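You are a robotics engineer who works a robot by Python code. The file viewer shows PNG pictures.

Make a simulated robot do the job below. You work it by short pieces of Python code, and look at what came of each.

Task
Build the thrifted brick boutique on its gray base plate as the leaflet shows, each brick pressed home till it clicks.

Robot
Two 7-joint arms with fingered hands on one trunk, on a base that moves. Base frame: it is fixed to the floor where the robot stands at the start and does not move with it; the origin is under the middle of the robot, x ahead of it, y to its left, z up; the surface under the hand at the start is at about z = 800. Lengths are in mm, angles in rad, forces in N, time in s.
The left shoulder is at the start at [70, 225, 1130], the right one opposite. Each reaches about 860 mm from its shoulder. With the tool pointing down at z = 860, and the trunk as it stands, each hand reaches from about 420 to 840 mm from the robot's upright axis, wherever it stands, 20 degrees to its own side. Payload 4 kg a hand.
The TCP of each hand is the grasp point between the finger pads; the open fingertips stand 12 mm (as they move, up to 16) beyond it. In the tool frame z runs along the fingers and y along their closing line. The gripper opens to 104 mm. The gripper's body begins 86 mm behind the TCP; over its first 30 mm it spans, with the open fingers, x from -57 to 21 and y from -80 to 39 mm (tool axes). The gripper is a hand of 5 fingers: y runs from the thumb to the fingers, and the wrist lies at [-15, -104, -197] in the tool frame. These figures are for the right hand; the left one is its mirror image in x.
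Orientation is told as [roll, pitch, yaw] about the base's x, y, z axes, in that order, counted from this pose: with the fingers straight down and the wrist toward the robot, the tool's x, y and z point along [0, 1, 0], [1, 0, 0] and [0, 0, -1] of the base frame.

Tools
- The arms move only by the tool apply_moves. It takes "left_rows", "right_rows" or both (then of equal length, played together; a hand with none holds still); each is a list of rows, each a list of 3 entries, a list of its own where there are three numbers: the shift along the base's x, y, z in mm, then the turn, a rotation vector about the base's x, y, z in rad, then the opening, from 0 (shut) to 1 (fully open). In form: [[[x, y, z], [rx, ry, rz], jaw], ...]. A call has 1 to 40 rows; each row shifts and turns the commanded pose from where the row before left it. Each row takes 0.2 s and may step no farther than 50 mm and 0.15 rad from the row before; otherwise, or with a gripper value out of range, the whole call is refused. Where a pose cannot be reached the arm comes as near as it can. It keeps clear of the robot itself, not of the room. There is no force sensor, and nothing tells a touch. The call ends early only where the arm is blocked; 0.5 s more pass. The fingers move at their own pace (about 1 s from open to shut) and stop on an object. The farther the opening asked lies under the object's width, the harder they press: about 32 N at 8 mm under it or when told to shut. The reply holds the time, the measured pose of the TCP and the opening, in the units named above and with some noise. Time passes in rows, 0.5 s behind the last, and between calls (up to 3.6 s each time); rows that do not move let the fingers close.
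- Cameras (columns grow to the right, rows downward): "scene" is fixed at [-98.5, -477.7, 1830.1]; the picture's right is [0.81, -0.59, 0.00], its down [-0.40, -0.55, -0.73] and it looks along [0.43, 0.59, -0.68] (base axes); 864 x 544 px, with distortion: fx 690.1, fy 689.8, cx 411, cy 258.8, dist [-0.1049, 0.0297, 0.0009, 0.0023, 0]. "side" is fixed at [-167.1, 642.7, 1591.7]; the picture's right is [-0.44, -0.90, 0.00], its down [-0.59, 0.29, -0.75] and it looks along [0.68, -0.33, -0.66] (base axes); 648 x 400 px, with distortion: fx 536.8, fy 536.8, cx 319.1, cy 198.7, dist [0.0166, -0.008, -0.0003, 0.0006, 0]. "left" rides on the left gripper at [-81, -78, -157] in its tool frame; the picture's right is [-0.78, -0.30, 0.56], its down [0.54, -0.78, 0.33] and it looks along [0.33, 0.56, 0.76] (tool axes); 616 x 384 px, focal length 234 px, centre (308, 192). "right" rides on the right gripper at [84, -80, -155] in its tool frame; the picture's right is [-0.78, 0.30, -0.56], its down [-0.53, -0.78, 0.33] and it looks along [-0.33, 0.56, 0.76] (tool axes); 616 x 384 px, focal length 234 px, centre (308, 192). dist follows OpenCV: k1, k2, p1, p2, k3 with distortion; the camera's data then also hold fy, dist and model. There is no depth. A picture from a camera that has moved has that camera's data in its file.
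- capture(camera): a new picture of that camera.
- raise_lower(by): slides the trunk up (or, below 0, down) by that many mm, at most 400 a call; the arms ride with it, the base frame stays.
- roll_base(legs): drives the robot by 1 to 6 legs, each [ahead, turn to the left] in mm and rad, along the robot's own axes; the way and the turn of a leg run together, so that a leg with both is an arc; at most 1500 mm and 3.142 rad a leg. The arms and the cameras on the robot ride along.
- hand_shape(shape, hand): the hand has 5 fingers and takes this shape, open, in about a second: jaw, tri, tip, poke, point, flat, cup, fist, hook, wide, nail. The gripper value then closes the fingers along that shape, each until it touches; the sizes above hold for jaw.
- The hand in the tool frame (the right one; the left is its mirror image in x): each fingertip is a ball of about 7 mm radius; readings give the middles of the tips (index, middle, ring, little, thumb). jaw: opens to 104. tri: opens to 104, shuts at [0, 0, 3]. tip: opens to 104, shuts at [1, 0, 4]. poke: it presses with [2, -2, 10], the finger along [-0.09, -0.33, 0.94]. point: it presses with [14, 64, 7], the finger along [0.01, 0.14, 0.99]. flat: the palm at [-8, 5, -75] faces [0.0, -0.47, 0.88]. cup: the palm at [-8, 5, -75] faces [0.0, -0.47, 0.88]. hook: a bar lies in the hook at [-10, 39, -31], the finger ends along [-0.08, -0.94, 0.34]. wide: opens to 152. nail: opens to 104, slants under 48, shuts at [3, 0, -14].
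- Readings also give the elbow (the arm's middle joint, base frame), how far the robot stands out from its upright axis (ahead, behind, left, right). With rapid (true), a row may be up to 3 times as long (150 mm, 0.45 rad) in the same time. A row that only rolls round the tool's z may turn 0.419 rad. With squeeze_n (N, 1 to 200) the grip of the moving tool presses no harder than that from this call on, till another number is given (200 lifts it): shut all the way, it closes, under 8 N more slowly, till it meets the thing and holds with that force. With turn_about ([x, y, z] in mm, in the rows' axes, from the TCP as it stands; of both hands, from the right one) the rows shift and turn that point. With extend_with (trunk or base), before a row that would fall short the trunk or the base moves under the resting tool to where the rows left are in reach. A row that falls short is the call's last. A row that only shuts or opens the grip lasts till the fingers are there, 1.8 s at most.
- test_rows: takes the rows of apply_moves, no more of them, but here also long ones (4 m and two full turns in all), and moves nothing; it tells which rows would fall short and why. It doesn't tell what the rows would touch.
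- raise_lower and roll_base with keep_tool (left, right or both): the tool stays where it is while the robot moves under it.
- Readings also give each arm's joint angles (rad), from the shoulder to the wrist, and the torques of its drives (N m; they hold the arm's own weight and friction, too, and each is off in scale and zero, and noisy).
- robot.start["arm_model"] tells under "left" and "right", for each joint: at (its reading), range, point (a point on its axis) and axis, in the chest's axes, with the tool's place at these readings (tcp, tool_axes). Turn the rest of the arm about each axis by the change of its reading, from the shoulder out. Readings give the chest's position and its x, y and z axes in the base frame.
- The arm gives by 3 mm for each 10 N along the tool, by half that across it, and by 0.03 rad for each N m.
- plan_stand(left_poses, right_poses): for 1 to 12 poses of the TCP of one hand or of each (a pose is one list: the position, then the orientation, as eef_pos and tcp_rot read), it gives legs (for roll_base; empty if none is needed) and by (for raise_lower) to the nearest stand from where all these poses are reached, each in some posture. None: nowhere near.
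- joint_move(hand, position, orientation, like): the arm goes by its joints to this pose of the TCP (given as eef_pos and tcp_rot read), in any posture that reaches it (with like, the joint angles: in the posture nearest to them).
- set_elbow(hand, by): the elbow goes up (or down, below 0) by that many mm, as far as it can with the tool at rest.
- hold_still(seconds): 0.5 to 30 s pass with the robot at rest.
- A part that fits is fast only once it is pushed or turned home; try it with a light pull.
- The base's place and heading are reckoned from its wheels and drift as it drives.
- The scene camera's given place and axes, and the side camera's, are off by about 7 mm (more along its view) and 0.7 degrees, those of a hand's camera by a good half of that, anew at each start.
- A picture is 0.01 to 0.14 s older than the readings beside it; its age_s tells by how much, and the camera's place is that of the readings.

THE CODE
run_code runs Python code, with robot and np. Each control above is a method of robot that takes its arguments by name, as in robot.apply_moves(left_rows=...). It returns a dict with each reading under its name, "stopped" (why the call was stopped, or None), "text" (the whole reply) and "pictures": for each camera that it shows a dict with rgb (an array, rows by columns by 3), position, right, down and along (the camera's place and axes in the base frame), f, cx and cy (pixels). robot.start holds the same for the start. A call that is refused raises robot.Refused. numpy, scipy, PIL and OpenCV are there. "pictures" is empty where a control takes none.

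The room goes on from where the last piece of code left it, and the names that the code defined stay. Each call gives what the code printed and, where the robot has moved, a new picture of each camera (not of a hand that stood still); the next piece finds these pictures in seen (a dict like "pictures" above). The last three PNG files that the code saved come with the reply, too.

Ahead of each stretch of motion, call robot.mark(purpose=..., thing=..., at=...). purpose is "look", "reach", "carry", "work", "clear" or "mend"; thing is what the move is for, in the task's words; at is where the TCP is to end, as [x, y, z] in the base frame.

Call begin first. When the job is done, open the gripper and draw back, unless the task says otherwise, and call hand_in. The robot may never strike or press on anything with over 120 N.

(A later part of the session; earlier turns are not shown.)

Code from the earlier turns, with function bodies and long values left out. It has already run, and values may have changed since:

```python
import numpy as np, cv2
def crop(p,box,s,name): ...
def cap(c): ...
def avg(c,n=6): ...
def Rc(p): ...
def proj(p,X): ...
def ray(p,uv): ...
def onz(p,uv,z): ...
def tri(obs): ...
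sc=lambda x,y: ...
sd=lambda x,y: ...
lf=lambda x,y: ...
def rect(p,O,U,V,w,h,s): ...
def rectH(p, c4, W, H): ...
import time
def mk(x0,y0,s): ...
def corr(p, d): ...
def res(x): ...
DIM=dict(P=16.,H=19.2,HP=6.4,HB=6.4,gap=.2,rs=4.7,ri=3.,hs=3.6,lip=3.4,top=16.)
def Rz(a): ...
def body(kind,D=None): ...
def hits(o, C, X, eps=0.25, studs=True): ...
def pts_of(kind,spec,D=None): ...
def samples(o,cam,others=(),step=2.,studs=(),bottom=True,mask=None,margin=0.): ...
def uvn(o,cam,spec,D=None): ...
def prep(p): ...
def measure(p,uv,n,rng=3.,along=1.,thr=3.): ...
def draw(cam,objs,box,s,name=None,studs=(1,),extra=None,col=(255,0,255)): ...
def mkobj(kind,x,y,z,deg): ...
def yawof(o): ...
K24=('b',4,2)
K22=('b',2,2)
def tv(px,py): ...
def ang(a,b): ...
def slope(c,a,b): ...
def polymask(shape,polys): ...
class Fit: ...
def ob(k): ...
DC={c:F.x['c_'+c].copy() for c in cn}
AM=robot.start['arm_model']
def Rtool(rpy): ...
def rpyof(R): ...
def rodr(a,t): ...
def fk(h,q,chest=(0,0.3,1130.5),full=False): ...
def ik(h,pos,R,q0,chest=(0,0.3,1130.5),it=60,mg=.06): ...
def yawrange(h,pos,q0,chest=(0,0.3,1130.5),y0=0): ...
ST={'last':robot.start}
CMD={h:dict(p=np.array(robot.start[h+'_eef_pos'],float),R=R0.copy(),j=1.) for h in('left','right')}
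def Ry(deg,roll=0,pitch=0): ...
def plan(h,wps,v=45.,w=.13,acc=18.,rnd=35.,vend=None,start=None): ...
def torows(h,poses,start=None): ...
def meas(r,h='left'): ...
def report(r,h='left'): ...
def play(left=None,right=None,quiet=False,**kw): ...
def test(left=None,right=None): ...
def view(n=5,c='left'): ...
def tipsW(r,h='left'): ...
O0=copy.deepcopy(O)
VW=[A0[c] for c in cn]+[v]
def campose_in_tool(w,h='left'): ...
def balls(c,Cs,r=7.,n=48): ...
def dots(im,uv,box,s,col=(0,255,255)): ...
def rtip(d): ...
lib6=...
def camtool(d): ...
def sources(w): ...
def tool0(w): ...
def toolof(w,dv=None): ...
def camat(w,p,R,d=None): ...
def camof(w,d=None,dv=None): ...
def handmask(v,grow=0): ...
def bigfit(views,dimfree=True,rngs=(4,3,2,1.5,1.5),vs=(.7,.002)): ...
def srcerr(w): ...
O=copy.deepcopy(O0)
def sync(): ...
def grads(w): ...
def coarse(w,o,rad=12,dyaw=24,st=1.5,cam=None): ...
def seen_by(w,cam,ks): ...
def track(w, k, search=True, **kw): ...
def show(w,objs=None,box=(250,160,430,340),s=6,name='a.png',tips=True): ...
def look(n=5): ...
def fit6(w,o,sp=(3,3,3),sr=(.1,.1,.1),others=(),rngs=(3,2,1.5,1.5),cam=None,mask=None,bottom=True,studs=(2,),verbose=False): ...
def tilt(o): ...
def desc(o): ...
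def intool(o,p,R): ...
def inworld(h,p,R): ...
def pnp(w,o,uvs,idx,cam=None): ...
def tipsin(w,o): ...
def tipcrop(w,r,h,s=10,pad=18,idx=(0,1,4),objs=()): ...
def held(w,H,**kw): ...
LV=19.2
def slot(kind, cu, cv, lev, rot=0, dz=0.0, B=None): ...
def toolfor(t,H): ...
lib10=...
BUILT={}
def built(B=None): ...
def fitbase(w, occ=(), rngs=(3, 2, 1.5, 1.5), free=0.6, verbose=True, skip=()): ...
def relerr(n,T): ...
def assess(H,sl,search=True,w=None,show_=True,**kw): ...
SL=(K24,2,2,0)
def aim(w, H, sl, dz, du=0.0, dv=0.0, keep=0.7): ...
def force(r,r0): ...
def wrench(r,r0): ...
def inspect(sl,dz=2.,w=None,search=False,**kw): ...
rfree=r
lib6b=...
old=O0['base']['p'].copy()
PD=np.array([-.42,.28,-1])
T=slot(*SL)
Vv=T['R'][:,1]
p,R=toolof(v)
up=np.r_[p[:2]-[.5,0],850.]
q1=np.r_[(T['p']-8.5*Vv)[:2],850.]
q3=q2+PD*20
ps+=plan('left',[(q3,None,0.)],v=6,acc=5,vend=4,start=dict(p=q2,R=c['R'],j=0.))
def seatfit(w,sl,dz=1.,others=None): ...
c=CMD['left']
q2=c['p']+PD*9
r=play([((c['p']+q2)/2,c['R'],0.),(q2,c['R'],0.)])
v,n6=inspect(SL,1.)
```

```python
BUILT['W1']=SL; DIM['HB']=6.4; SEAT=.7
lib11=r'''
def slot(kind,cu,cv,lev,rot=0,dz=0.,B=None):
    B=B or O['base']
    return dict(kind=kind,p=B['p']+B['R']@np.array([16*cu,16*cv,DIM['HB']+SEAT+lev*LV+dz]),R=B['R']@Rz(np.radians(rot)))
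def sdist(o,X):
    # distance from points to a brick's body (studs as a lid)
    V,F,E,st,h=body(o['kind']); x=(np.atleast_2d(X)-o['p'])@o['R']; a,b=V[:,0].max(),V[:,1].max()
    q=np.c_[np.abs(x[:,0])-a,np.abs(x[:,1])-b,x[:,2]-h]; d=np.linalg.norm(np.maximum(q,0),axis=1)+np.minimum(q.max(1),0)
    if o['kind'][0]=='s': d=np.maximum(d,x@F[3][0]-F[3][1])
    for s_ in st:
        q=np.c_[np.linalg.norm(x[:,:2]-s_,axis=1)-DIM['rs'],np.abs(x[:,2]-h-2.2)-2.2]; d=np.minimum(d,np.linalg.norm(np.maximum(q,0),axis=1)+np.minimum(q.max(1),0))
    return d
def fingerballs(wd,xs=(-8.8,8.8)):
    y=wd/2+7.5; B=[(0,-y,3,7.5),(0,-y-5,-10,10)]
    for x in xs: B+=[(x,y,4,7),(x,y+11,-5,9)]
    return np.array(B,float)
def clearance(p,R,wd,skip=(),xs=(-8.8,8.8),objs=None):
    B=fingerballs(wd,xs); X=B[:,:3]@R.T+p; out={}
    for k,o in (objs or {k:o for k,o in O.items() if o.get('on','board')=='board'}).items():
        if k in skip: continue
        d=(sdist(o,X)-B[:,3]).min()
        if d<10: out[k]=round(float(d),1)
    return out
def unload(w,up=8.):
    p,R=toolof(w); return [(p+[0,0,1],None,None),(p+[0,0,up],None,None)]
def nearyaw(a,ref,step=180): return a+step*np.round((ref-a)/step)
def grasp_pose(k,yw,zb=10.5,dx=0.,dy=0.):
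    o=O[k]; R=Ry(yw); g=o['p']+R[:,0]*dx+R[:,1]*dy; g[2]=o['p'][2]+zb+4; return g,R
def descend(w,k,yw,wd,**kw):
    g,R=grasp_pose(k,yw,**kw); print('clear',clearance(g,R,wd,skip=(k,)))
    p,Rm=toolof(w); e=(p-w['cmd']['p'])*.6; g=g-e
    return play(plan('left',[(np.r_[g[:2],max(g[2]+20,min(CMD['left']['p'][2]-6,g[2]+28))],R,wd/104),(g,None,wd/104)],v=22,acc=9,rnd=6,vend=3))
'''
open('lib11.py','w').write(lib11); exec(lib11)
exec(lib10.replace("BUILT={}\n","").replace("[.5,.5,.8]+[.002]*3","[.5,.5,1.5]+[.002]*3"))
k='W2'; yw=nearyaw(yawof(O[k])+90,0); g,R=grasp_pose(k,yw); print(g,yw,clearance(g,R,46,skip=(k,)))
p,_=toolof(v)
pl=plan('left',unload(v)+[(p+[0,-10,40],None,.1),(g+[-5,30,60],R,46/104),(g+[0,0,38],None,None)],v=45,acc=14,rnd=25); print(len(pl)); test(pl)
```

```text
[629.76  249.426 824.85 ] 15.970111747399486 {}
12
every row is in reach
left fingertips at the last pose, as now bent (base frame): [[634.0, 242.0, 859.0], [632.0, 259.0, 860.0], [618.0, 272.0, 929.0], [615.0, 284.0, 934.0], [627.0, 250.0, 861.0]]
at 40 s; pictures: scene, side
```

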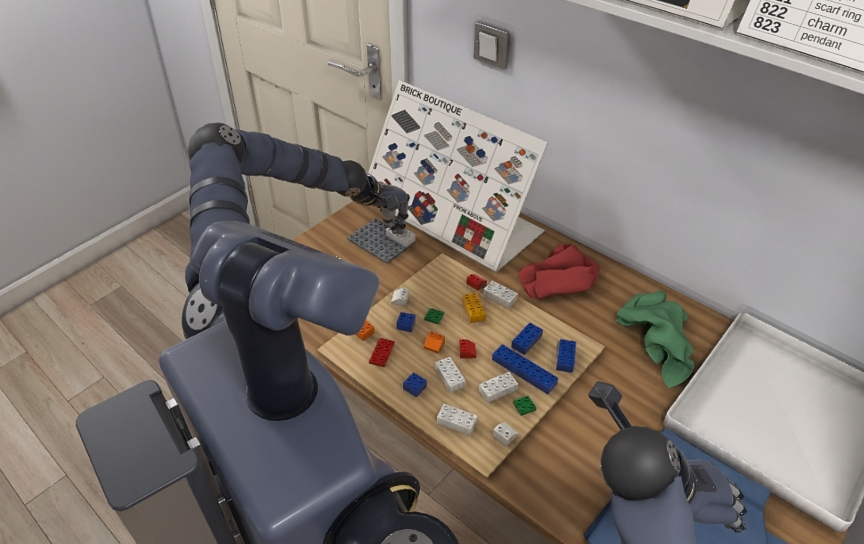

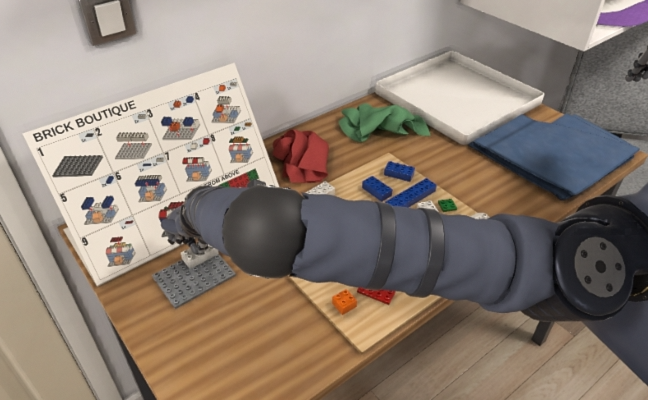

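```python
robot.mark(purpose='reach',thing='white 2x4 brick',at=[float(a) for a in g])
r=play(pl); v=look(); n=track(v,k,rad=6,dyaw=9); show(v); print(srcerr(v))
def keep(w):
    w['see']=[O[j].get('key',j) for j in O if O[j].get('on','board')=='board']; VW.append(w)
keep(v)
```

```text
t 43.1 stop None | pos [628.7 249.3 863.7] err [-1.06 -0.13  0.85] fk err [-1.02 -1.46  0.26] rot err [-0.001  0.002 -0.002] w 43.9 chest [-0.4, -1.2, 1129.9]
   q [-1.122, 2.548, 0.665, 1.667, 1.117, -0.777, 1.621] tips [[-9.4, 30.6, 3.8], [8.2, 30.2, 4.3], [25.0, -7.5, -55.8], [37.0, -8.0, -60.1], [0.7, -31.3, 3.4]]
n 777 mad 0.19
W2 moved [0.08 0.08] 0.02 now [629.84 249.5  810.35] -74.01 dv [-0.015  1.072  0.002 -0.003  0.001  0.001]
  mads {'Y': 0.25, 'B24a': 0.2, 'RS2': 0.12, 'W2': 0.12}
[[-0.3 -0.5  0.8  1.9 -0.5 -1.4]
 [-0.3 -1.8  0.2  3.3 -2.4 -0.4]
 [ 0.7 -1.  -1.   2.2  0.1 -1.3]
 [ 0.7 -0.3 -0.1  2.5 -2.4  0.3]]
at 43 s; pictures: scene, right, left, side, a.png
```

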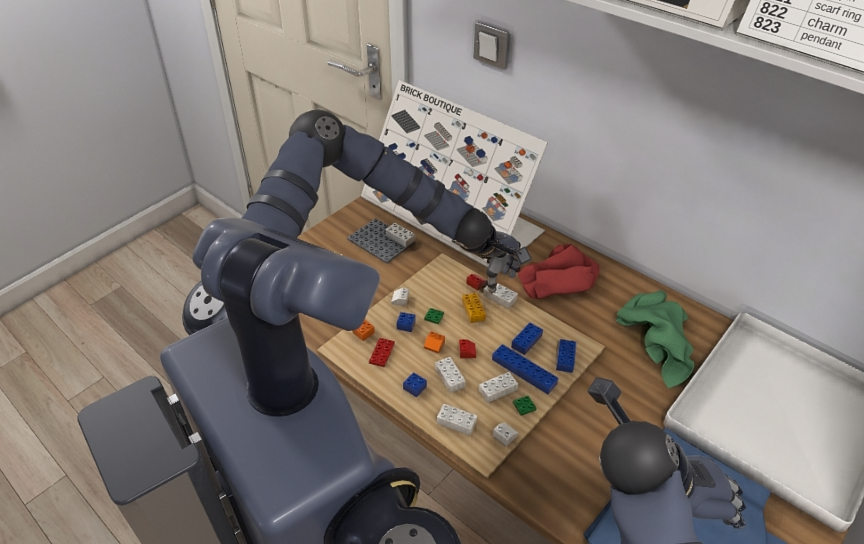

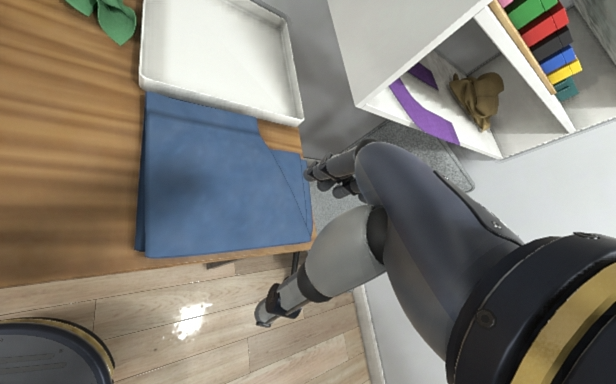

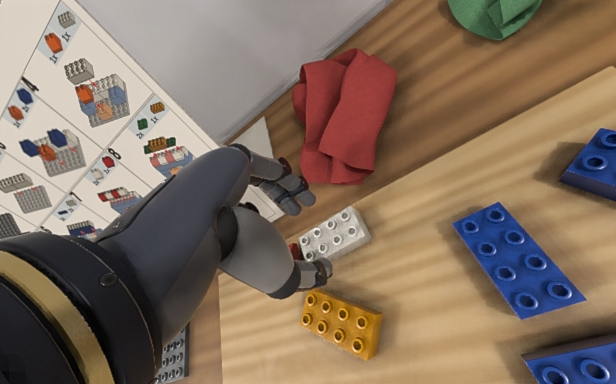

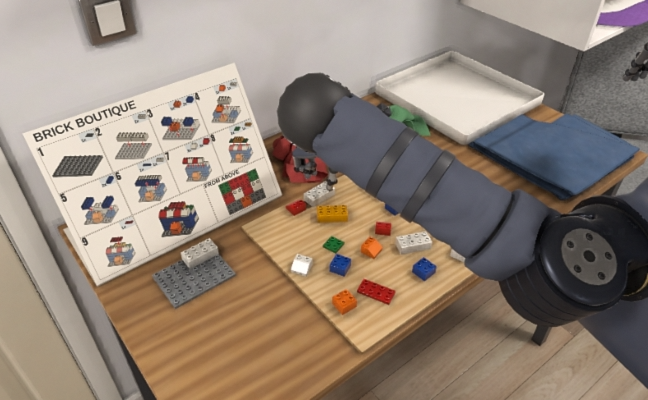

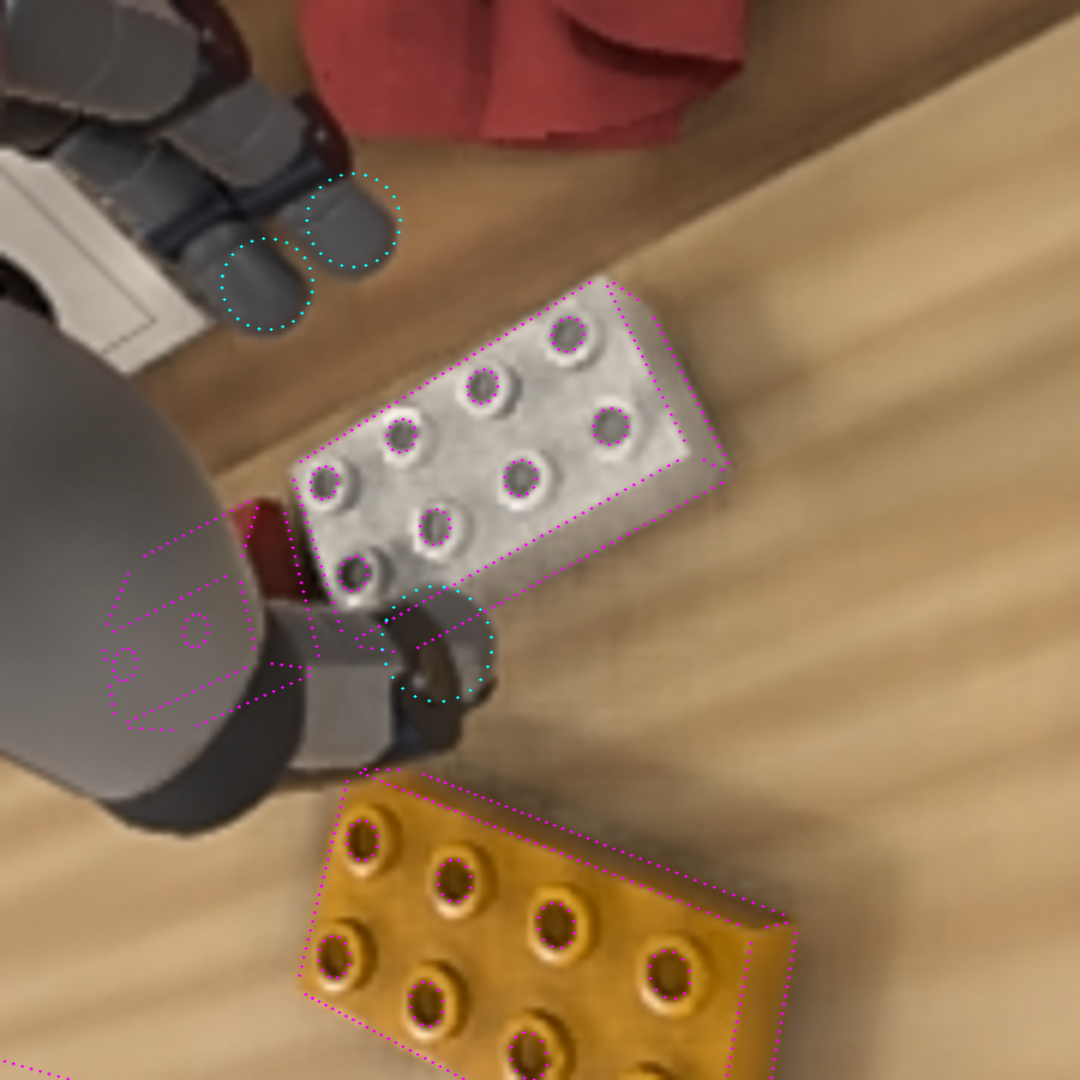

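```python
yw=nearyaw(yawof(O[k])+90,0)
r=descend(v,k,yw,44,zb=9.5)
v=look(); p0=O[k]['p'].copy(); n=track(v,k,rad=6,dyaw=9); print(tipsin(v,n))
assert np.linalg.norm(n['p']-p0)<2 and abs(meas(r)[0][2]-CMD['left']['p'][2])<3
c=CMD['left']; r=play([(c['p'],c['R'],0.)],squeeze_n=5)
v=look(); n=track(v,k,rad=5,dyaw=9); print(tipsin(v,n)); show(v); p,R=toolof(v); H=intool(n,p,R); print(p-c['p'])
```

```text
clear {}
t 44.0 stop None | pos [627.1 249.5 841.5] err [-3.17  0.19 17.69] fk err [-2.79 -0.62 17.81] rot err [-0.003  0.001 -0.   ] w 43.9 chest [-0.3, -0.7, 1129.9]
   q [-1.169, 2.555, 0.66, 1.655, 1.063, -0.761, 1.669] tips [[-9.6, 29.6, 4.0], [8.2, 30.2, 4.3], [25.0, -7.5, -55.8], [37.0, -8.0, -60.1], [0.0, -29.7, 3.1]]
n 810 mad 0.202
W2 moved [-0.   -0.09] -0.05 now [629.84 249.42 810.35] -74.06 dv [ 0.346  1.55  -0.433 -0.002  0.001 -0.   ]
  mads {'Y': 0.26, 'B24a': 0.27, 'W2': 0.14}
[[7.7, 28.2, 26.9], [-10.1, 28.8, 26.5], [-1.8, -31.1, 27.9]]
Traceback (most recent call last):
  File "code53", line 5, in <module>
    assert np.linalg.norm(n['p']-p0)<2 and abs(meas(r)[0][2]-CMD['left']['p'][2])<3
           ^^^^^^^^^^^^^^^^^^^^^^^^^^^^^^^^^^^^^^^^^^^^^^^^^^^^^^^^^^^^^^^^^^^^^^^^
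AssertionError
at 44 s; pictures: scene, left, side
```

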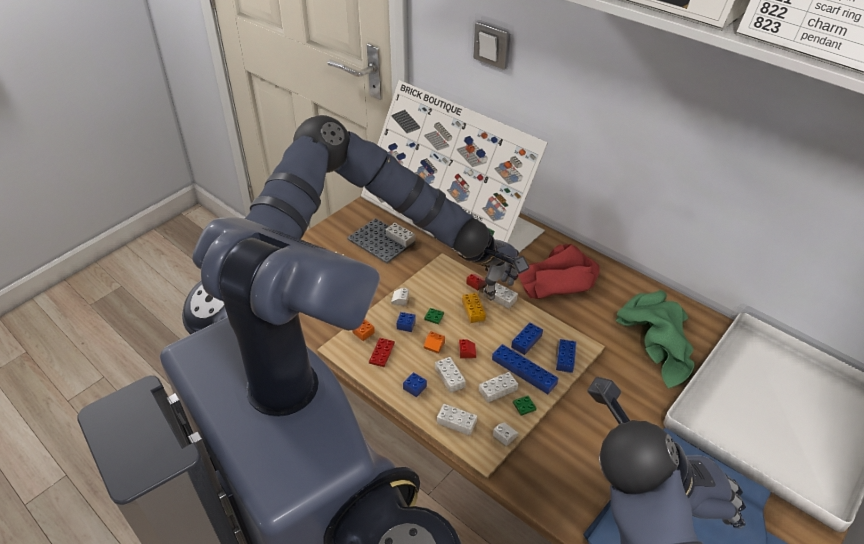

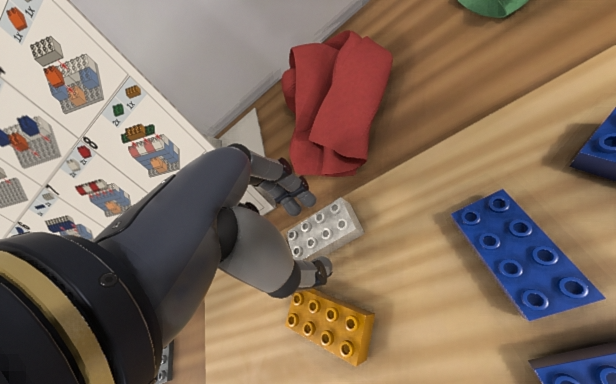

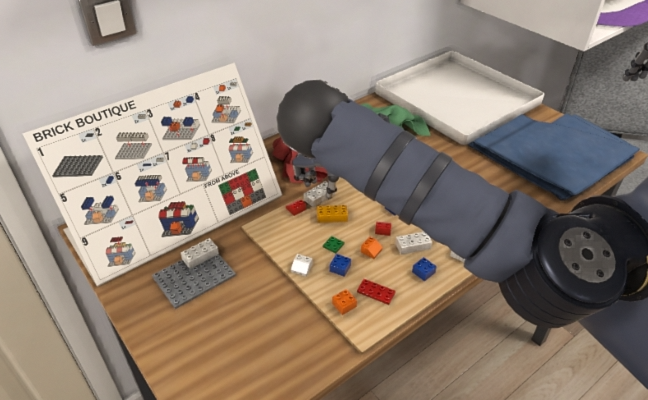

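```python
print(r['text'])
```

```text
t: 44.0
left_eef_pos: [627.1, 249.5, 841.5]
left_tcp_rot: [-0.002, 0.002, 0.279]
left_gripper_width: 43.9
left_shape: tri
left_fingertips: [[-9.6, 29.6, 4.0], [8.2, 30.2, 4.3], [25.0, -7.5, -55.8], [37.0, -8.0, -60.1], [0.0, -29.7, 3.1]]
left_joint angles: [-1.169, 2.555, 0.66, 1.655, 1.063, -0.761, 1.669]
left_joint torques: [17.7, 2.58, 6.65, -3.4, -0.41, 0.04, 0.1]
left_elbow: [337.3, 397.0, 1228.8]
left hand out of reach, approached as far as the arm can: row 3 (row 3: joint 1, 2 at its end (1 is at the shoulder); short by 8.0 mm and 0.0 rad)
right_eef_pos: [379.9, -331.2, 1054.8]
right_tcp_rot: [-0.001, 0.0, -0.351]
right_gripper_width: 103.5
right_shape: jaw
right_fingertips: [[6.1, 57.8, 3.6], [-11.1, 58.7, 3.5], [-28.0, 58.6, -0.2], [-42.8, 57.3, -19.0], [0.9, -59.0, 2.1]]
right_joint angles: [1.782, 1.484, -1.243, 2.45, -1.77, 1.721, -1.902]
right_joint torques: [7.94, -2.15, 4.47, -5.54, -0.78, 0.09, 0.18]
right_elbow: [117.0, -551.5, 1147.9]
left joints allow a turn about the tool's z of: [0.524, 0.0]
trunk travel left (down, up): [-625.0, 315.0]
robot x, y, heading: [0.8, -1.5, -0.0]
stands out: [690.0, 270.0, 478.0, 620.0]
chest position: [-0.3, -0.7, 1129.9]
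chest axes: [[1.0, 0.0, -0.0002], [0.0, 1.0, 0.0], [0.0002, 0.0, 1.0]]
at 44 s; pictures: none, as the robot has not moved
```

```python
print(robot.test_rows(left_rows=[[[0,0,0],[0,0,0],44/104]])['text']); print(tipsW(r))
rg=np.array(AM['left']['range'])
def margin(q): return np.minimum(q-rg[:,0],rg[:,1]-q).min()
def bestik(pos,R,z,n=14,seed=0,allq=False):
    rs=np.random.RandomState(seed); out=[]
    for i in range(n):
        q0=np.array([rs.uniform(-1,1.6),rs.uniform(.3,2.4),rs.uniform(-1,1.5),1.6,rs.uniform(-2.5,2.5),rs.uniform(-1.8,1.8) if i%2 else -1.,rs.uniform(-2.5,2.5)])
        for mg in (.3,.15,.03):
            q,ok=ik('left',np.array(pos,float),R,q0,(0,0,z),it=40,mg=mg)
            if ok: out.append((margin(q),q)); break
            q0=q
    out.sort(key=lambda a:-a[0]); return out if allq else (out[0] if out else (-1,None))
PK=[('W2',16),('W3',-12),('W5',29),('W4',80),('W4',-100),('B22a',39),('B22b',16),('O22',9),('OS',-62),('B24a',14),('B24b',41),('B28',103),('B28',-77),('RS1',144),('RS1',54),('RS1',-35),('RS2',102),('RS2',-78),('WS2',99),('WS2',-81),('WS1',-46),('G1',30),('G2',-15),('Y',67),('RP',-53)]
t=time.time()
for k_,y_ in PK: print(k_,y_,[round(bestik(O[k_]['p']+[0,0,14],Ry(y_),z,n=8)[0],2) for z in(1130,1190,1250,1310)])
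for y_ in(12,102,-78):
    for cu in(-3,3): print('plate',y_,cu,[round(bestik(slot(K22,cu,1,1)['p']+[0,0,20],Ry(y_),z,n=8)[0],2) for z in(1130,1190,1250,1310)])
print(time.time()-t)
```

```text
every row is in reach
left fingertips at the last pose, as now bent (base frame): [[659.0, 250.0, 838.0], [655.0, 266.0, 838.0], [615.0, 273.0, 897.0], [611.0, 284.0, 902.0], [600.0, 242.0, 839.0]]
[[658.194 248.413 837.46 ]
 [653.868 265.689 837.123]
 [613.082 271.606 897.265]
 [609.302 283.015 901.542]
 [598.544 241.313 838.459]]
W2 16 [np.float64(0.81), np.float64(0.83), np.float64(0.9), np.float64(0.93)]
W3 -12 [np.float64(0.12), np.float64(0.22), np.float64(0.36), np.float64(0.52)]
W5 29 [np.float64(0.12), np.float64(0.31), np.float64(0.33), np.float64(0.3)]
W4 80 [-1, -1, np.float64(0.03), np.float64(0.35)]
W4 -100 [np.float64(0.5), np.float64(0.56), np.float64(0.6), np.float64(0.75)]
B22a 39 [np.float64(0.19), np.float64(0.28), np.float64(0.41), np.float64(0.57)]
B22b 16 [-1, np.float64(0.06), np.float64(0.21), np.float64(0.38)]
O22 9 [-1, np.float64(0.09), np.float64(0.24), np.float64(0.41)]
OS -62 [np.float64(0.46), np.float64(0.54), np.float64(0.66), np.float64(0.81)]
B24a 14 [np.float64(0.62), np.float64(0.7), np.float64(0.79), np.float64(0.84)]
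B24b 41 [np.float64(0.34), np.float64(0.4), np.float64(0.35), np.float64(0.41)]
B28 103 [np.float64(0.15), np.float64(0.13), np.float64(0.15), np.float64(0.25)]
B28 -77 [np.float64(0.53), np.float64(0.64), np.float64(0.91), np.float64(0.88)]
RS1 144 [-1, -1, -1, -1]
RS1 54 [np.float64(0.11), np.float64(0.34), np.float64(0.35), np.float64(0.4)]
RS1 -35 [np.float64(0.41), np.float64(0.5), np.float64(0.62), np.float64(0.77)]
RS2 102 [np.float64(0.17), np.float64(0.2), np.float64(0.38), np.float64(0.39)]
RS2 -78 [np.float64(0.51), np.float64(0.58), np.float64(0.63), -1]
WS2 99 [-1, -1, -1, -1]
WS2 -81 [np.float64(0.45), np.float64(0.55), np.float64(0.65), np.float64(0.6)]
WS1 -46 [np.float64(0.65), np.float64(0.74), np.float64(0.85), np.float64(1.0)]
G1 30 [np.float64(0.35), np.float64(0.44), np.float64(0.56), np.float64(0.72)]
G2 -15 [np.float64(0.42), np.float64(0.4), np.float64(0.35), np.float64(0.3)]
Y 67 [np.float64(0.15), np.float64(0.36), np.float64(0.36), np.float64(0.44)]
RP -53 [np.float64(0.17), np.float64(0.27), np.float64(0.4), np.float64(0.56)]
plate 12 -3 [np.float64(0.96), np.float64(1.15), np.float64(1.07), np.float64(0.89)]
plate 12 3 [np.float64(0.97), np.float64(1.04), np.float64(1.13), np.float64(1.17)]
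plate 102 -3 [np.float64(0.42), np.float64(0.51), np.float64(0.63), np.float64(0.65)]
plate 102 3 [np.float64(0.37), np.float64(0.43), np.float64(0.49), np.float64(0.56)]
plate -78 -3 [-1, -1, -1, -1]
plate -78 3 [np.float64(0.37), -1, -1, -1]
64.62024879455566
at 44 s; pictures: scene, side
```

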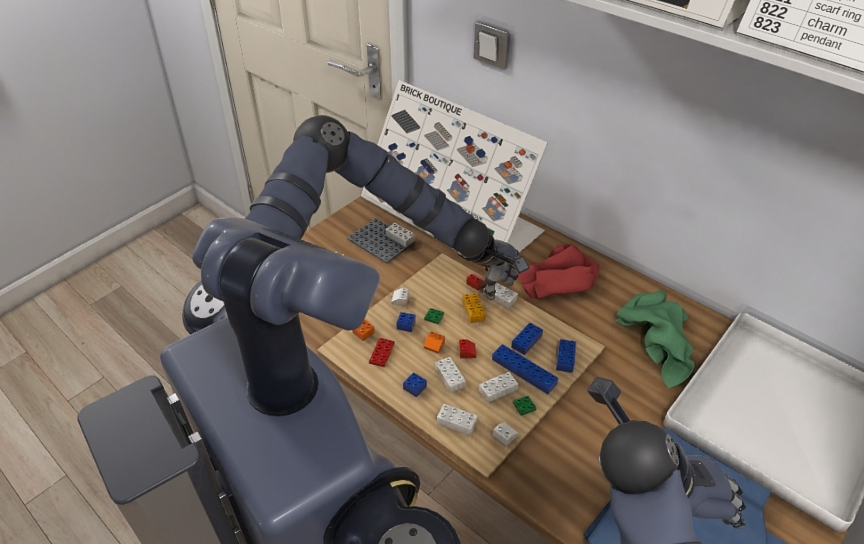

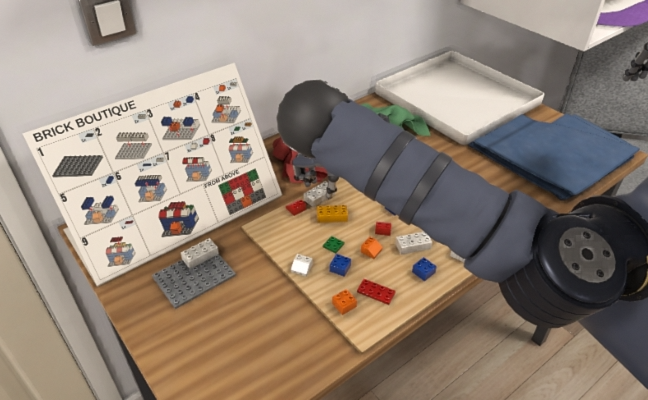

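```python
def nullsweep(pos,R,q0,z,step=.12,n=30):
    q,ok=ik('left',np.array(pos,float),R,q0,(0,0,z),it=150,mg=0.0); out=[]
    if not ok: return out
    for sg in(1,-1):
        qq=q.copy(); prev=None; L=[]
        for i in range(n):
            p,Rt,P,A=fk('left',qq,(0,0,z),True); J=np.r_[np.cross(A,p-P).T/300,A.T]; nv=np.linalg.svd(J)[2][-1]
            nv=nv*np.sign(nv@prev) if prev is not None else nv*sg*np.sign(nv[0]); prev=nv
            q2,ok=ik('left',np.array(pos,float),R,qq+step*nv*2,(0,0,z),mg=0.0)
            if not ok or margin(q2)<.01: break
            qq=q2; L.append(qq)
        out=(L[::-1]+[q]) if sg==1 else out+L
    return out
qn=np.array(r['left_joint angles'])
for nm,pos,y_ in(('W2',O['W2']['p']+[0,0,14],16),('plate',slot(K22,0,2,0)['p']+[0,0,20],12),('W3',O['W3']['p']+[0,0,14],-12)):
    print(nm)
    for q in nullsweep(pos,Ry(y_),qn,1290)[::3]: print('  ',q.round(2),fk('left',q,(0,0,1290),True)[2][3].round(),round(margin(q),2))
```

```text
W2
plate
W3
at 44 s; pictures: none, as the robot has not moved
```

```python
for nm,pos,y_,z in(('W2',O['W2']['p']+[0,0,30],16,1130),('W2',O['W2']['p']+[0,0,14],16,1290),('plate',slot(K22,0,2,0)['p']+[0,0,20],12,1290),('W3',O['W3']['p']+[0,0,14],-12,1290)):
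    print(nm,z); qs=bestik(pos,Ry(y_),z,n=16,allq=True)
    for sg in (1,-1):
        c_=[q for m,q in qs if q[5]*sg>0]
        if not c_: continue
        print(' branch',sg)
        for q in nullsweep(pos,Ry(y_),c_[0],z)[::3]: print('  ',q.round(2),fk('left',q,(0,0,z),True)[2][3].round(),round(margin(q),2))
```

```text
W2 1130
 branch 1
   [ 2.    0.54 -2.55  1.65 -2.06  0.71 -1.43] [ 339.  385. 1236.] 0.01
   [ 1.72  0.75 -2.07  1.65 -2.2   0.99 -1.66] [ 322.  437. 1158.] 0.5
   [ 1.36  0.81 -1.55  1.65 -2.35  1.2  -1.86] [ 306.  451. 1079.] 0.51
   [ 1.    0.74 -1.04  1.65 -2.53  1.38 -2.09] [ 290.  435. 1001.] 0.33
   [ 0.73  0.53 -0.57  1.65 -2.79  1.54 -2.38] [276. 381. 924.] 0.08
 branch -1
   [ 1.98  0.57 -2.51  1.65  1.07 -0.74  1.69] [ 337.  392. 1229.] 0.06
   [ 1.68  0.76 -2.02  1.65  0.93 -1.01  1.46] [ 320.  440. 1150.] 0.54
   [ 1.32  0.81 -1.5   1.65  0.78 -1.22  1.26] [ 304.  451. 1072.] 0.79
   [ 0.97  0.73 -0.99  1.65  0.59 -1.4   1.03] [289. 431. 993.] 0.61
   [ 0.71  0.5  -0.53  1.65  0.33 -1.55  0.73] [275. 374. 918.] 0.46
   [ 0.59  0.17 -0.14  1.65  0.   -1.61  0.37] [267. 279. 870.] 0.4
   [ 0.6  -0.18  0.22  1.65 -0.34 -1.54 -0.  ] [270. 169. 873.] 0.22
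W2 1290
 branch 1
   [ 1.51  0.48 -2.43  1.33 -2.43  0.64 -1.22] [ 367.  365. 1256.] 0.14
   [ 1.24  0.63 -1.92  1.33 -2.53  0.82 -1.56] [ 330.  405. 1194.] 0.33
   [ 0.93  0.65 -1.38  1.33 -2.68  0.96 -1.85] [ 291.  410. 1128.] 0.18
 branch -1
   [ 1.56  0.41 -2.55  1.33  0.72 -0.59  2.03] [ 376.  348. 1270.] 0.01
   [ 1.32  0.6  -2.06  1.33  0.64 -0.78  1.67] [ 341.  397. 1212.] 0.51
   [ 1.01  0.66 -1.53  1.33  0.51 -0.93  1.37] [ 302.  411. 1146.] 1.04
   [ 0.71  0.58 -1.    1.33  0.33 -1.04  1.06] [ 263.  392. 1080.] 0.96
   [ 0.48  0.37 -0.5   1.33  0.12 -1.11  0.72] [ 231.  334. 1023.] 0.77
   [ 0.4   0.06 -0.05  1.33 -0.13 -1.11  0.34] [216. 243. 994.] 0.46
   [ 0.45 -0.26  0.4   1.33 -0.37 -1.02 -0.04] [ 227.  148. 1010.] 0.14
plate 1290
 branch 1
   [ 1.33  1.04 -2.21  1.   -1.29  0.16 -2.96] [ 242.  502. 1235.] 0.04
   [ 1.05  1.1  -1.7   1.   -1.63  0.31 -2.89] [ 215.  509. 1204.] 0.11
   [ 0.73  1.07 -1.12  1.   -1.85  0.47 -2.96] [ 192.  506. 1166.] 0.04
 branch -1
   [ 1.46  0.97 -2.52  1.    2.68 -0.07 -0.46] [ 264.  490. 1252.] 0.04
   [ 1.41  1.   -2.39  1.    2.14 -0.1  -0.01] [ 253.  496. 1245.] 0.18
   [ 1.22  1.07 -2.01  1.    1.68 -0.22  0.24] [ 230.  506. 1223.] 0.55
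   [ 0.91  1.1  -1.45  1.    1.41 -0.38  0.23] [ 204.  509. 1189.] 0.97
   [ 0.6   1.03 -0.87  1.    1.2  -0.54  0.13] [ 184.  500. 1147.] 0.97
   [ 0.41  0.86 -0.31  1.    0.95 -0.74 -0.05] [ 174.  470. 1095.] 0.97
   [ 0.38  0.61  0.19  1.    0.65 -0.93 -0.3 ] [ 189.  416. 1048.] 0.97
   [ 0.51  0.36  0.65  1.    0.3  -1.06 -0.6 ] [ 232.  352. 1032.] 0.76
   [ 0.72  0.19  1.11  1.   -0.05 -1.1  -0.92] [ 288.  304. 1055.] 0.59
   [ 0.98  0.13  1.57  1.   -0.4  -1.03 -1.24] [ 340.  287. 1109.] 0.53
   [ 1.24  0.19  2.04  1.   -0.74 -0.88 -1.53] [ 370.  305. 1178.] 0.52
   [ 1.46  0.37  2.51  1.   -1.06 -0.65 -1.79] [ 370.  354. 1239.] 0.06
W3 1290
 branch -1
   [ 1.44  0.61 -2.45  2.05  0.09 -1.    2.06] [ 344.  402. 1239.] 0.11
   [ 1.11  0.81 -2.01  2.05  0.11 -1.03  1.66] [ 282.  451. 1175.] 0.46
   [ 0.7   0.86 -1.52  2.05  0.12 -1.07  1.33] [ 219.  462. 1115.] 0.46
   [ 0.3   0.78 -1.04  2.05  0.11 -1.1   0.99] [ 154.  445. 1058.] 0.46
   [-0.01  0.54 -0.61  2.05  0.09 -1.14  0.59] [  82.  386. 1002.] 0.46
   [-0.2   0.17 -0.26  2.05  0.04 -1.17  0.12] [ 25. 277. 967.] 0.46
   [-0.25 -0.25  0.03  2.05 -0.01 -1.18 -0.37] [ 11. 143. 975.] 0.15
at 44 s; pictures: none, as the robot has not moved
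```

```python
_play=play
def play(*a,**kw):
    r=_play(*a,**kw)
    if 'out of reach' in r['text']:
        print([l for l in r['text'].split('\n') if 'out of reach' in l]); resync(r); raise RuntimeError('short')
    return r
def resync(r,R=None,j=None):
    ST['last']=r; a=meas(r); b=fk('left',r['left_joint angles'],r['chest position'])
    CMD['left']['p']=(a[0]+b[0])/2
    if R is not None: CMD['left']['R']=R
    if j is not None: CMD['left']['j']=j
p,R=toolof(v); CMD['left']['p']=p.copy()
r=robot.raise_lower(by=-17.5); CMD['left']['p']=CMD['left']['p']+[0,0,-17.5]; ST['last']=r; report(r)
v=look(); p0=O[k]['p'].copy(); n=track(v,k,rad=6,dyaw=9); print(tipsin(v,n))
assert np.linalg.norm(n['p']-p0)<2 and abs(meas(r)[0][2]-CMD['left']['p'][2])<3
c=CMD['left']; r=play([(c['p'],c['R'],0.)],squeeze_n=5)
v=look(); n=track(v,k,rad=5,dyaw=9); print(tipsin(v,n)); show(v); p,R=toolof(v); H=intool(n,p,R); print(p-c['p'])
```

```text
t 45.0 stop None | pos [627.9 250.5 826.3] err [-0.08 -0.32  2.52] fk err [-0.11 -0.89  2.57] rot err [-0.003  0.001 -0.002] w 43.9 chest [-0.7, 0.4, 1111.5]
   q [-1.155, 2.562, 0.646, 1.656, 1.072, -0.752, 1.672] tips [[-9.6, 29.6, 4.0], [8.2, 30.2, 4.3], [25.0, -7.5, -55.8], [37.0, -8.0, -60.1], [0.0, -29.7, 3.1]]
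n 790 mad 0.222
W2 moved [-0.05  0.01] 0.08 now [629.79 249.43 810.35] -73.98 dv [-0.037  1.086 -0.315 -0.002  0.    -0.   ]
  mads {'Y': 0.26, 'B24a': 0.28, 'W2': 0.12}
[[7.6, 28.1, 11.1], [-10.2, 28.7, 10.7], [-2.0, -31.2, 12.0]]
t 46.1 stop None | pos [629.7 250.4 828.8] err [ 1.72 -0.42  5.02] fk err [ 0.09 -0.44  4.1 ] rot err [ 0.    -0.005 -0.   ] w 16.2 chest [-0.9, 0.1, 1111.6]
   q [-1.152, 2.56, 0.646, 1.656, 1.075, -0.752, 1.669] tips [[-9.5, 15.4, 5.6], [7.7, 16.4, 5.3], [25.0, -7.5, -55.8], [37.0, -8.0, -60.1], [0.4, -23.2, 4.2]]
n 764 mad 0.212
W2 moved [-4.35 -0.91] -2.65 now [625.44 248.52 810.35] -76.63 dv [-0.188  1.044  0.176 -0.003 -0.    -0.   ]
  mads {'Y': 0.25, 'B24a': 0.22, 'W2': 0.13}
[[7.4, 20.1, 12.8], [-9.9, 20.3, 13.0], [-0.8, -18.9, 14.0]]
[1.281 0.114 4.87 ]
at 46 s; pictures: scene, right, left, side, a.png
```

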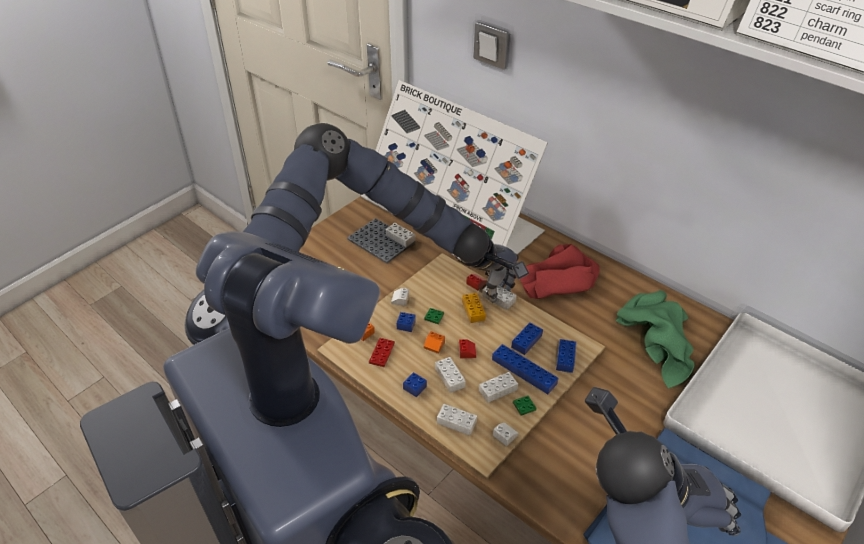

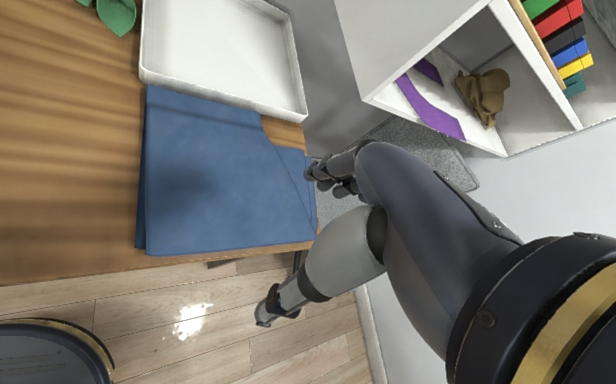

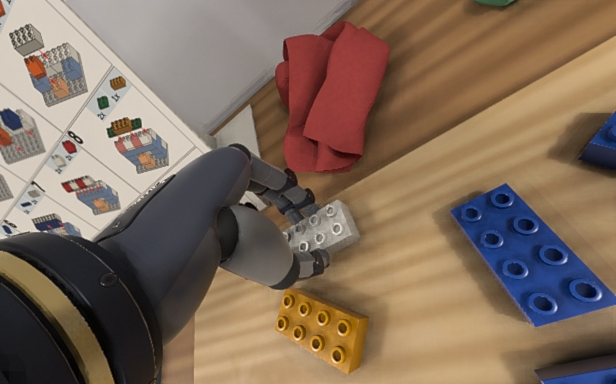

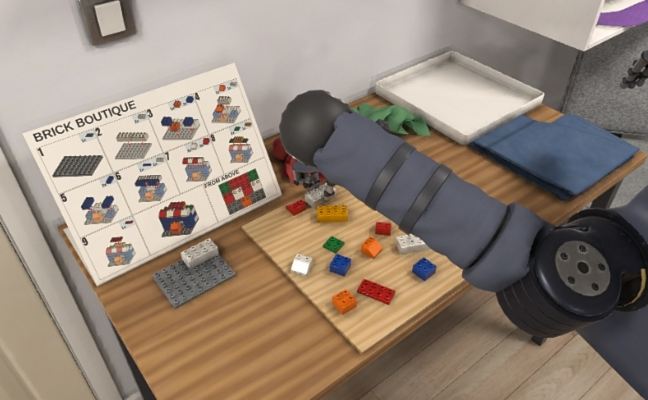

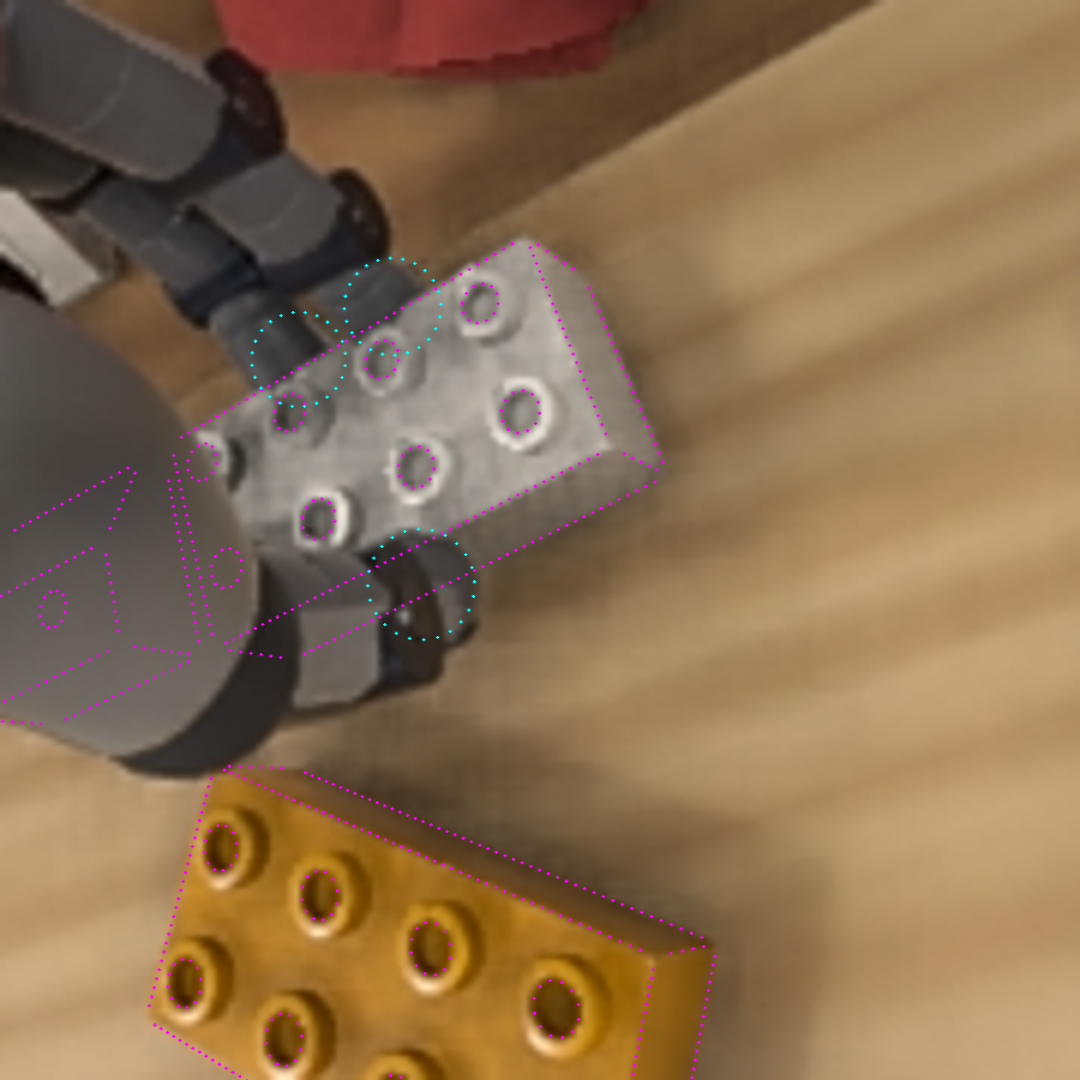

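```python
CMD['left']['p']=CMD['left']['p']+[0,-.3,2.3]; O[k]['on']='hand'
SL=(K24,-2,2,0); T=slot(*SL,dz=28); 
Hn=dict(H,R=np.array(H['R'])); g,Rg=toolfor(T,Hn); Rg=Ry(np.degrees(rpyof(Rg))[2]); c=CMD['left']
robot.mark(purpose='carry',thing='white 2x4 brick',at=[float(g[0]),float(g[1]),float(g[2]-24)])
pl=plan('left',[(c['p']+[-2,2,20],None,0.),(c['p']+[-15,40,50],None,0.),(g+[5,-40,14],Rg,0.),(g,None,0.)],v=45,acc=12,rnd=25,vend=5); print(len(pl))
r=play(pl); v,n6,H=assess(H,SL)
```

```text
13
t 49.0 stop None | pos [567.3 598.  851.7] err [ 0.94 -1.12 -2.38] fk err [ 0.15 -1.14 -1.77] rot err [-0.004 -0.     0.001] w 14.8 chest [-0.2, 0.5, 1111.5]
   q [-0.955, 1.922, 0.475, 1.283, 1.784, -0.522, 0.239] tips [[-9.0, 11.9, 3.4], [8.8, 14.2, 3.8], [24.6, -5.6, -63.8], [36.5, -5.7, -68.9], [1.4, -23.2, 4.5]]
base moved [ 0.09 -0.22] -0.04 dv [-0.059  0.151 -0.451  0.     0.003 -0.   ] mads {'base': (543, 0.22), 'W1': (212, 0.3)}
held p [560.9  594.82 833.16] yaw -80.26 tilt [-0.98 -2.01] sd [0.22 0.28 0.59 0.43 0.4  0.28] mad 0.16 n 151
   in tool [-1.38 -6.32 18.62] tips in brick [[6.4, 18.6, 15.3], [-11.5, 19.3, 15.4], [-0.8, -17.2, 13.9]]
   off slot (u,v,z) [ 1.33 -2.03 25.39] turn [-1.02 -1.99 -2.4 ]
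   tool err [ 0.37 -1.25 -2.34] [-0.005  0.004  0.001] tq [12.42, 8.8, 7.21, -2.78]
at 49 s; pictures: scene, left, side, a.png
```

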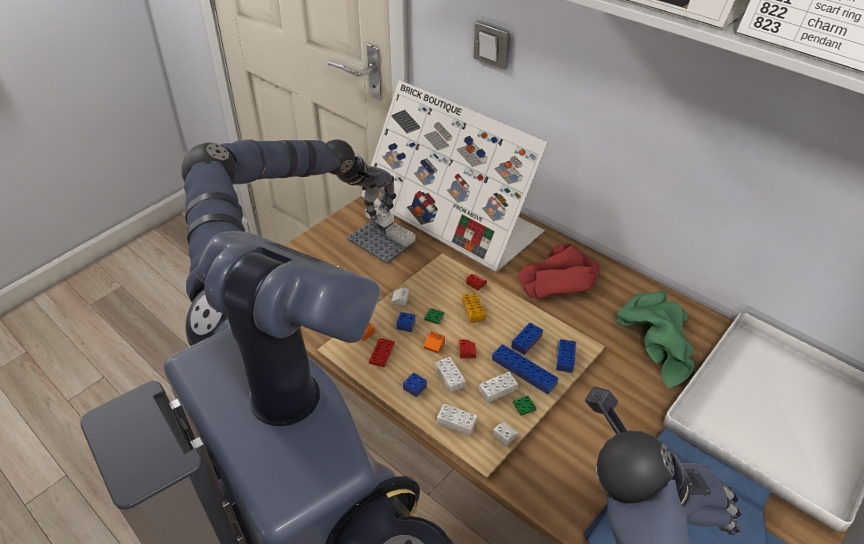

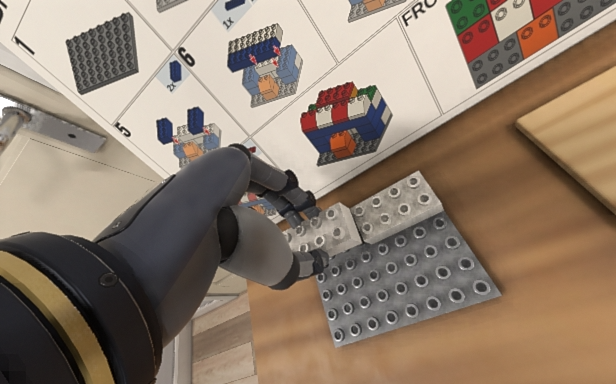

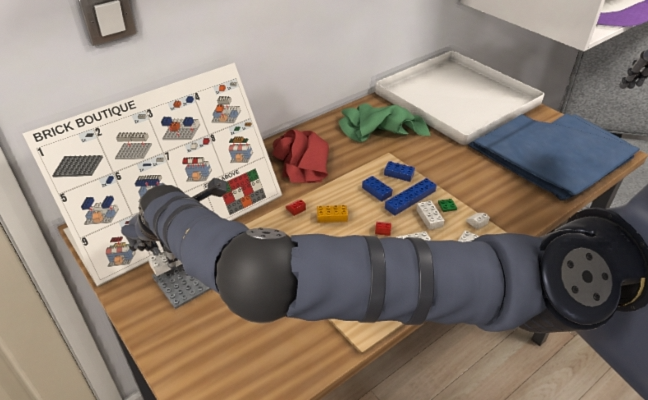

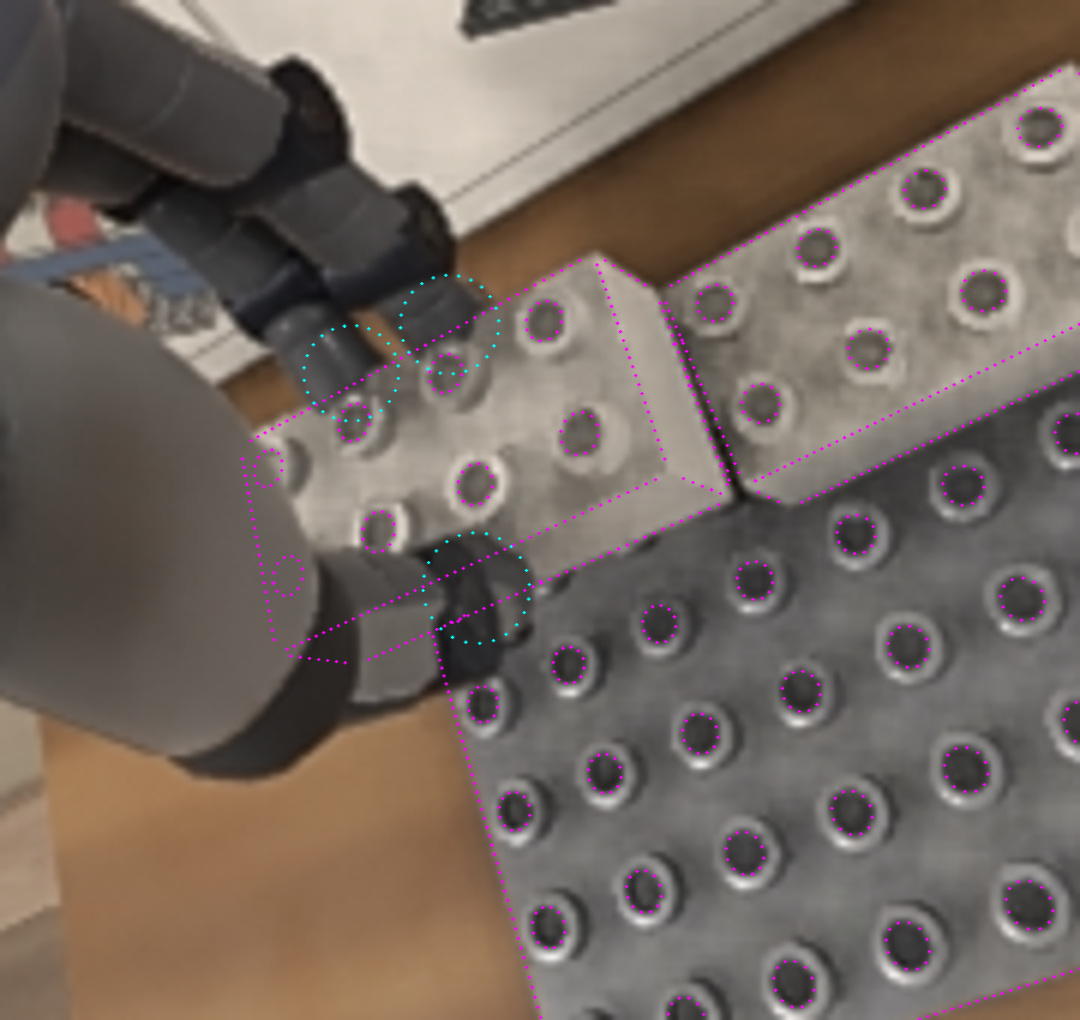

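```python
nn=fit6(v,slot(*BUILT['W1']),others=[n6]); print(desc(nn)); relerr(nn,slot(*BUILT['W1'])); seatfit(v,BUILT['W1'],0,others=[n6])
g,Rg=aim(v,H,SL,6.5,du=-1.2,keep=.9)
r=play(plan('left',[(g+[0,0,16],Rg,0.),(g,None,0.)],v=10,acc=5,rnd=2,vend=3))
v,n6,H=assess(H,SL)
```

```text
p [575.6  534.27 809.53] yaw -77.42 tilt [1.33 1.11] sd [0.16 0.13 0.28 0.25 0.49 0.19] mad 0.09 n 304
   off slot (u,v,z) [-0.38 -0.38  1.76] turn [1.33 1.11 0.45]
   seat dz 0.98 tilt [1.5 0. ] mad 0.15 | level: dz 0.19 mad 0.23 n 302
t 50.2 stop None | pos [567.6 600.1 833.4] err [ 0.05 -1.33 -1.72] fk err [-0.25 -1.04 -1.98] rot err [-0.003 -0.002 -0.002] w 14.8 chest [-0.2, 0.5, 1111.5]
   q [-0.976, 1.957, 0.408, 1.304, 1.658, -0.438, 0.422] tips [[-9.0, 11.9, 3.4], [8.8, 14.2, 3.8], [24.6, -5.6, -63.8], [36.5, -5.7, -68.9], [1.4, -23.2, 4.5]]
base moved [-0.36 -0.11] 0.0 dv [ 0.253  0.074 -0.31  -0.001  0.004  0.   ] mads {'base': (547, 0.22), 'W1': (226, 0.3)}
held p [561.81 597.58 815.34] yaw -78.23 tilt [0.5  0.96] sd [0.36 0.27 0.54 0.37 0.64 0.32] mad 0.15 n 129
   in tool [-1.37 -6.44 17.57] tips in brick [[6.1, 18.9, 14.2], [-11.9, 19.5, 14.0], [-1.0, -17.0, 13.0]]
   off slot (u,v,z) [-1.2  -0.18  7.56] turn [ 0.5   0.96 -0.36]
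   tool err [-0.1  -1.2  -2.09] [-0.005  0.003 -0.001] tq [12.66, 8.53, 7.32, -3.04]
at 50 s; pictures: scene, left, side, a.png
```

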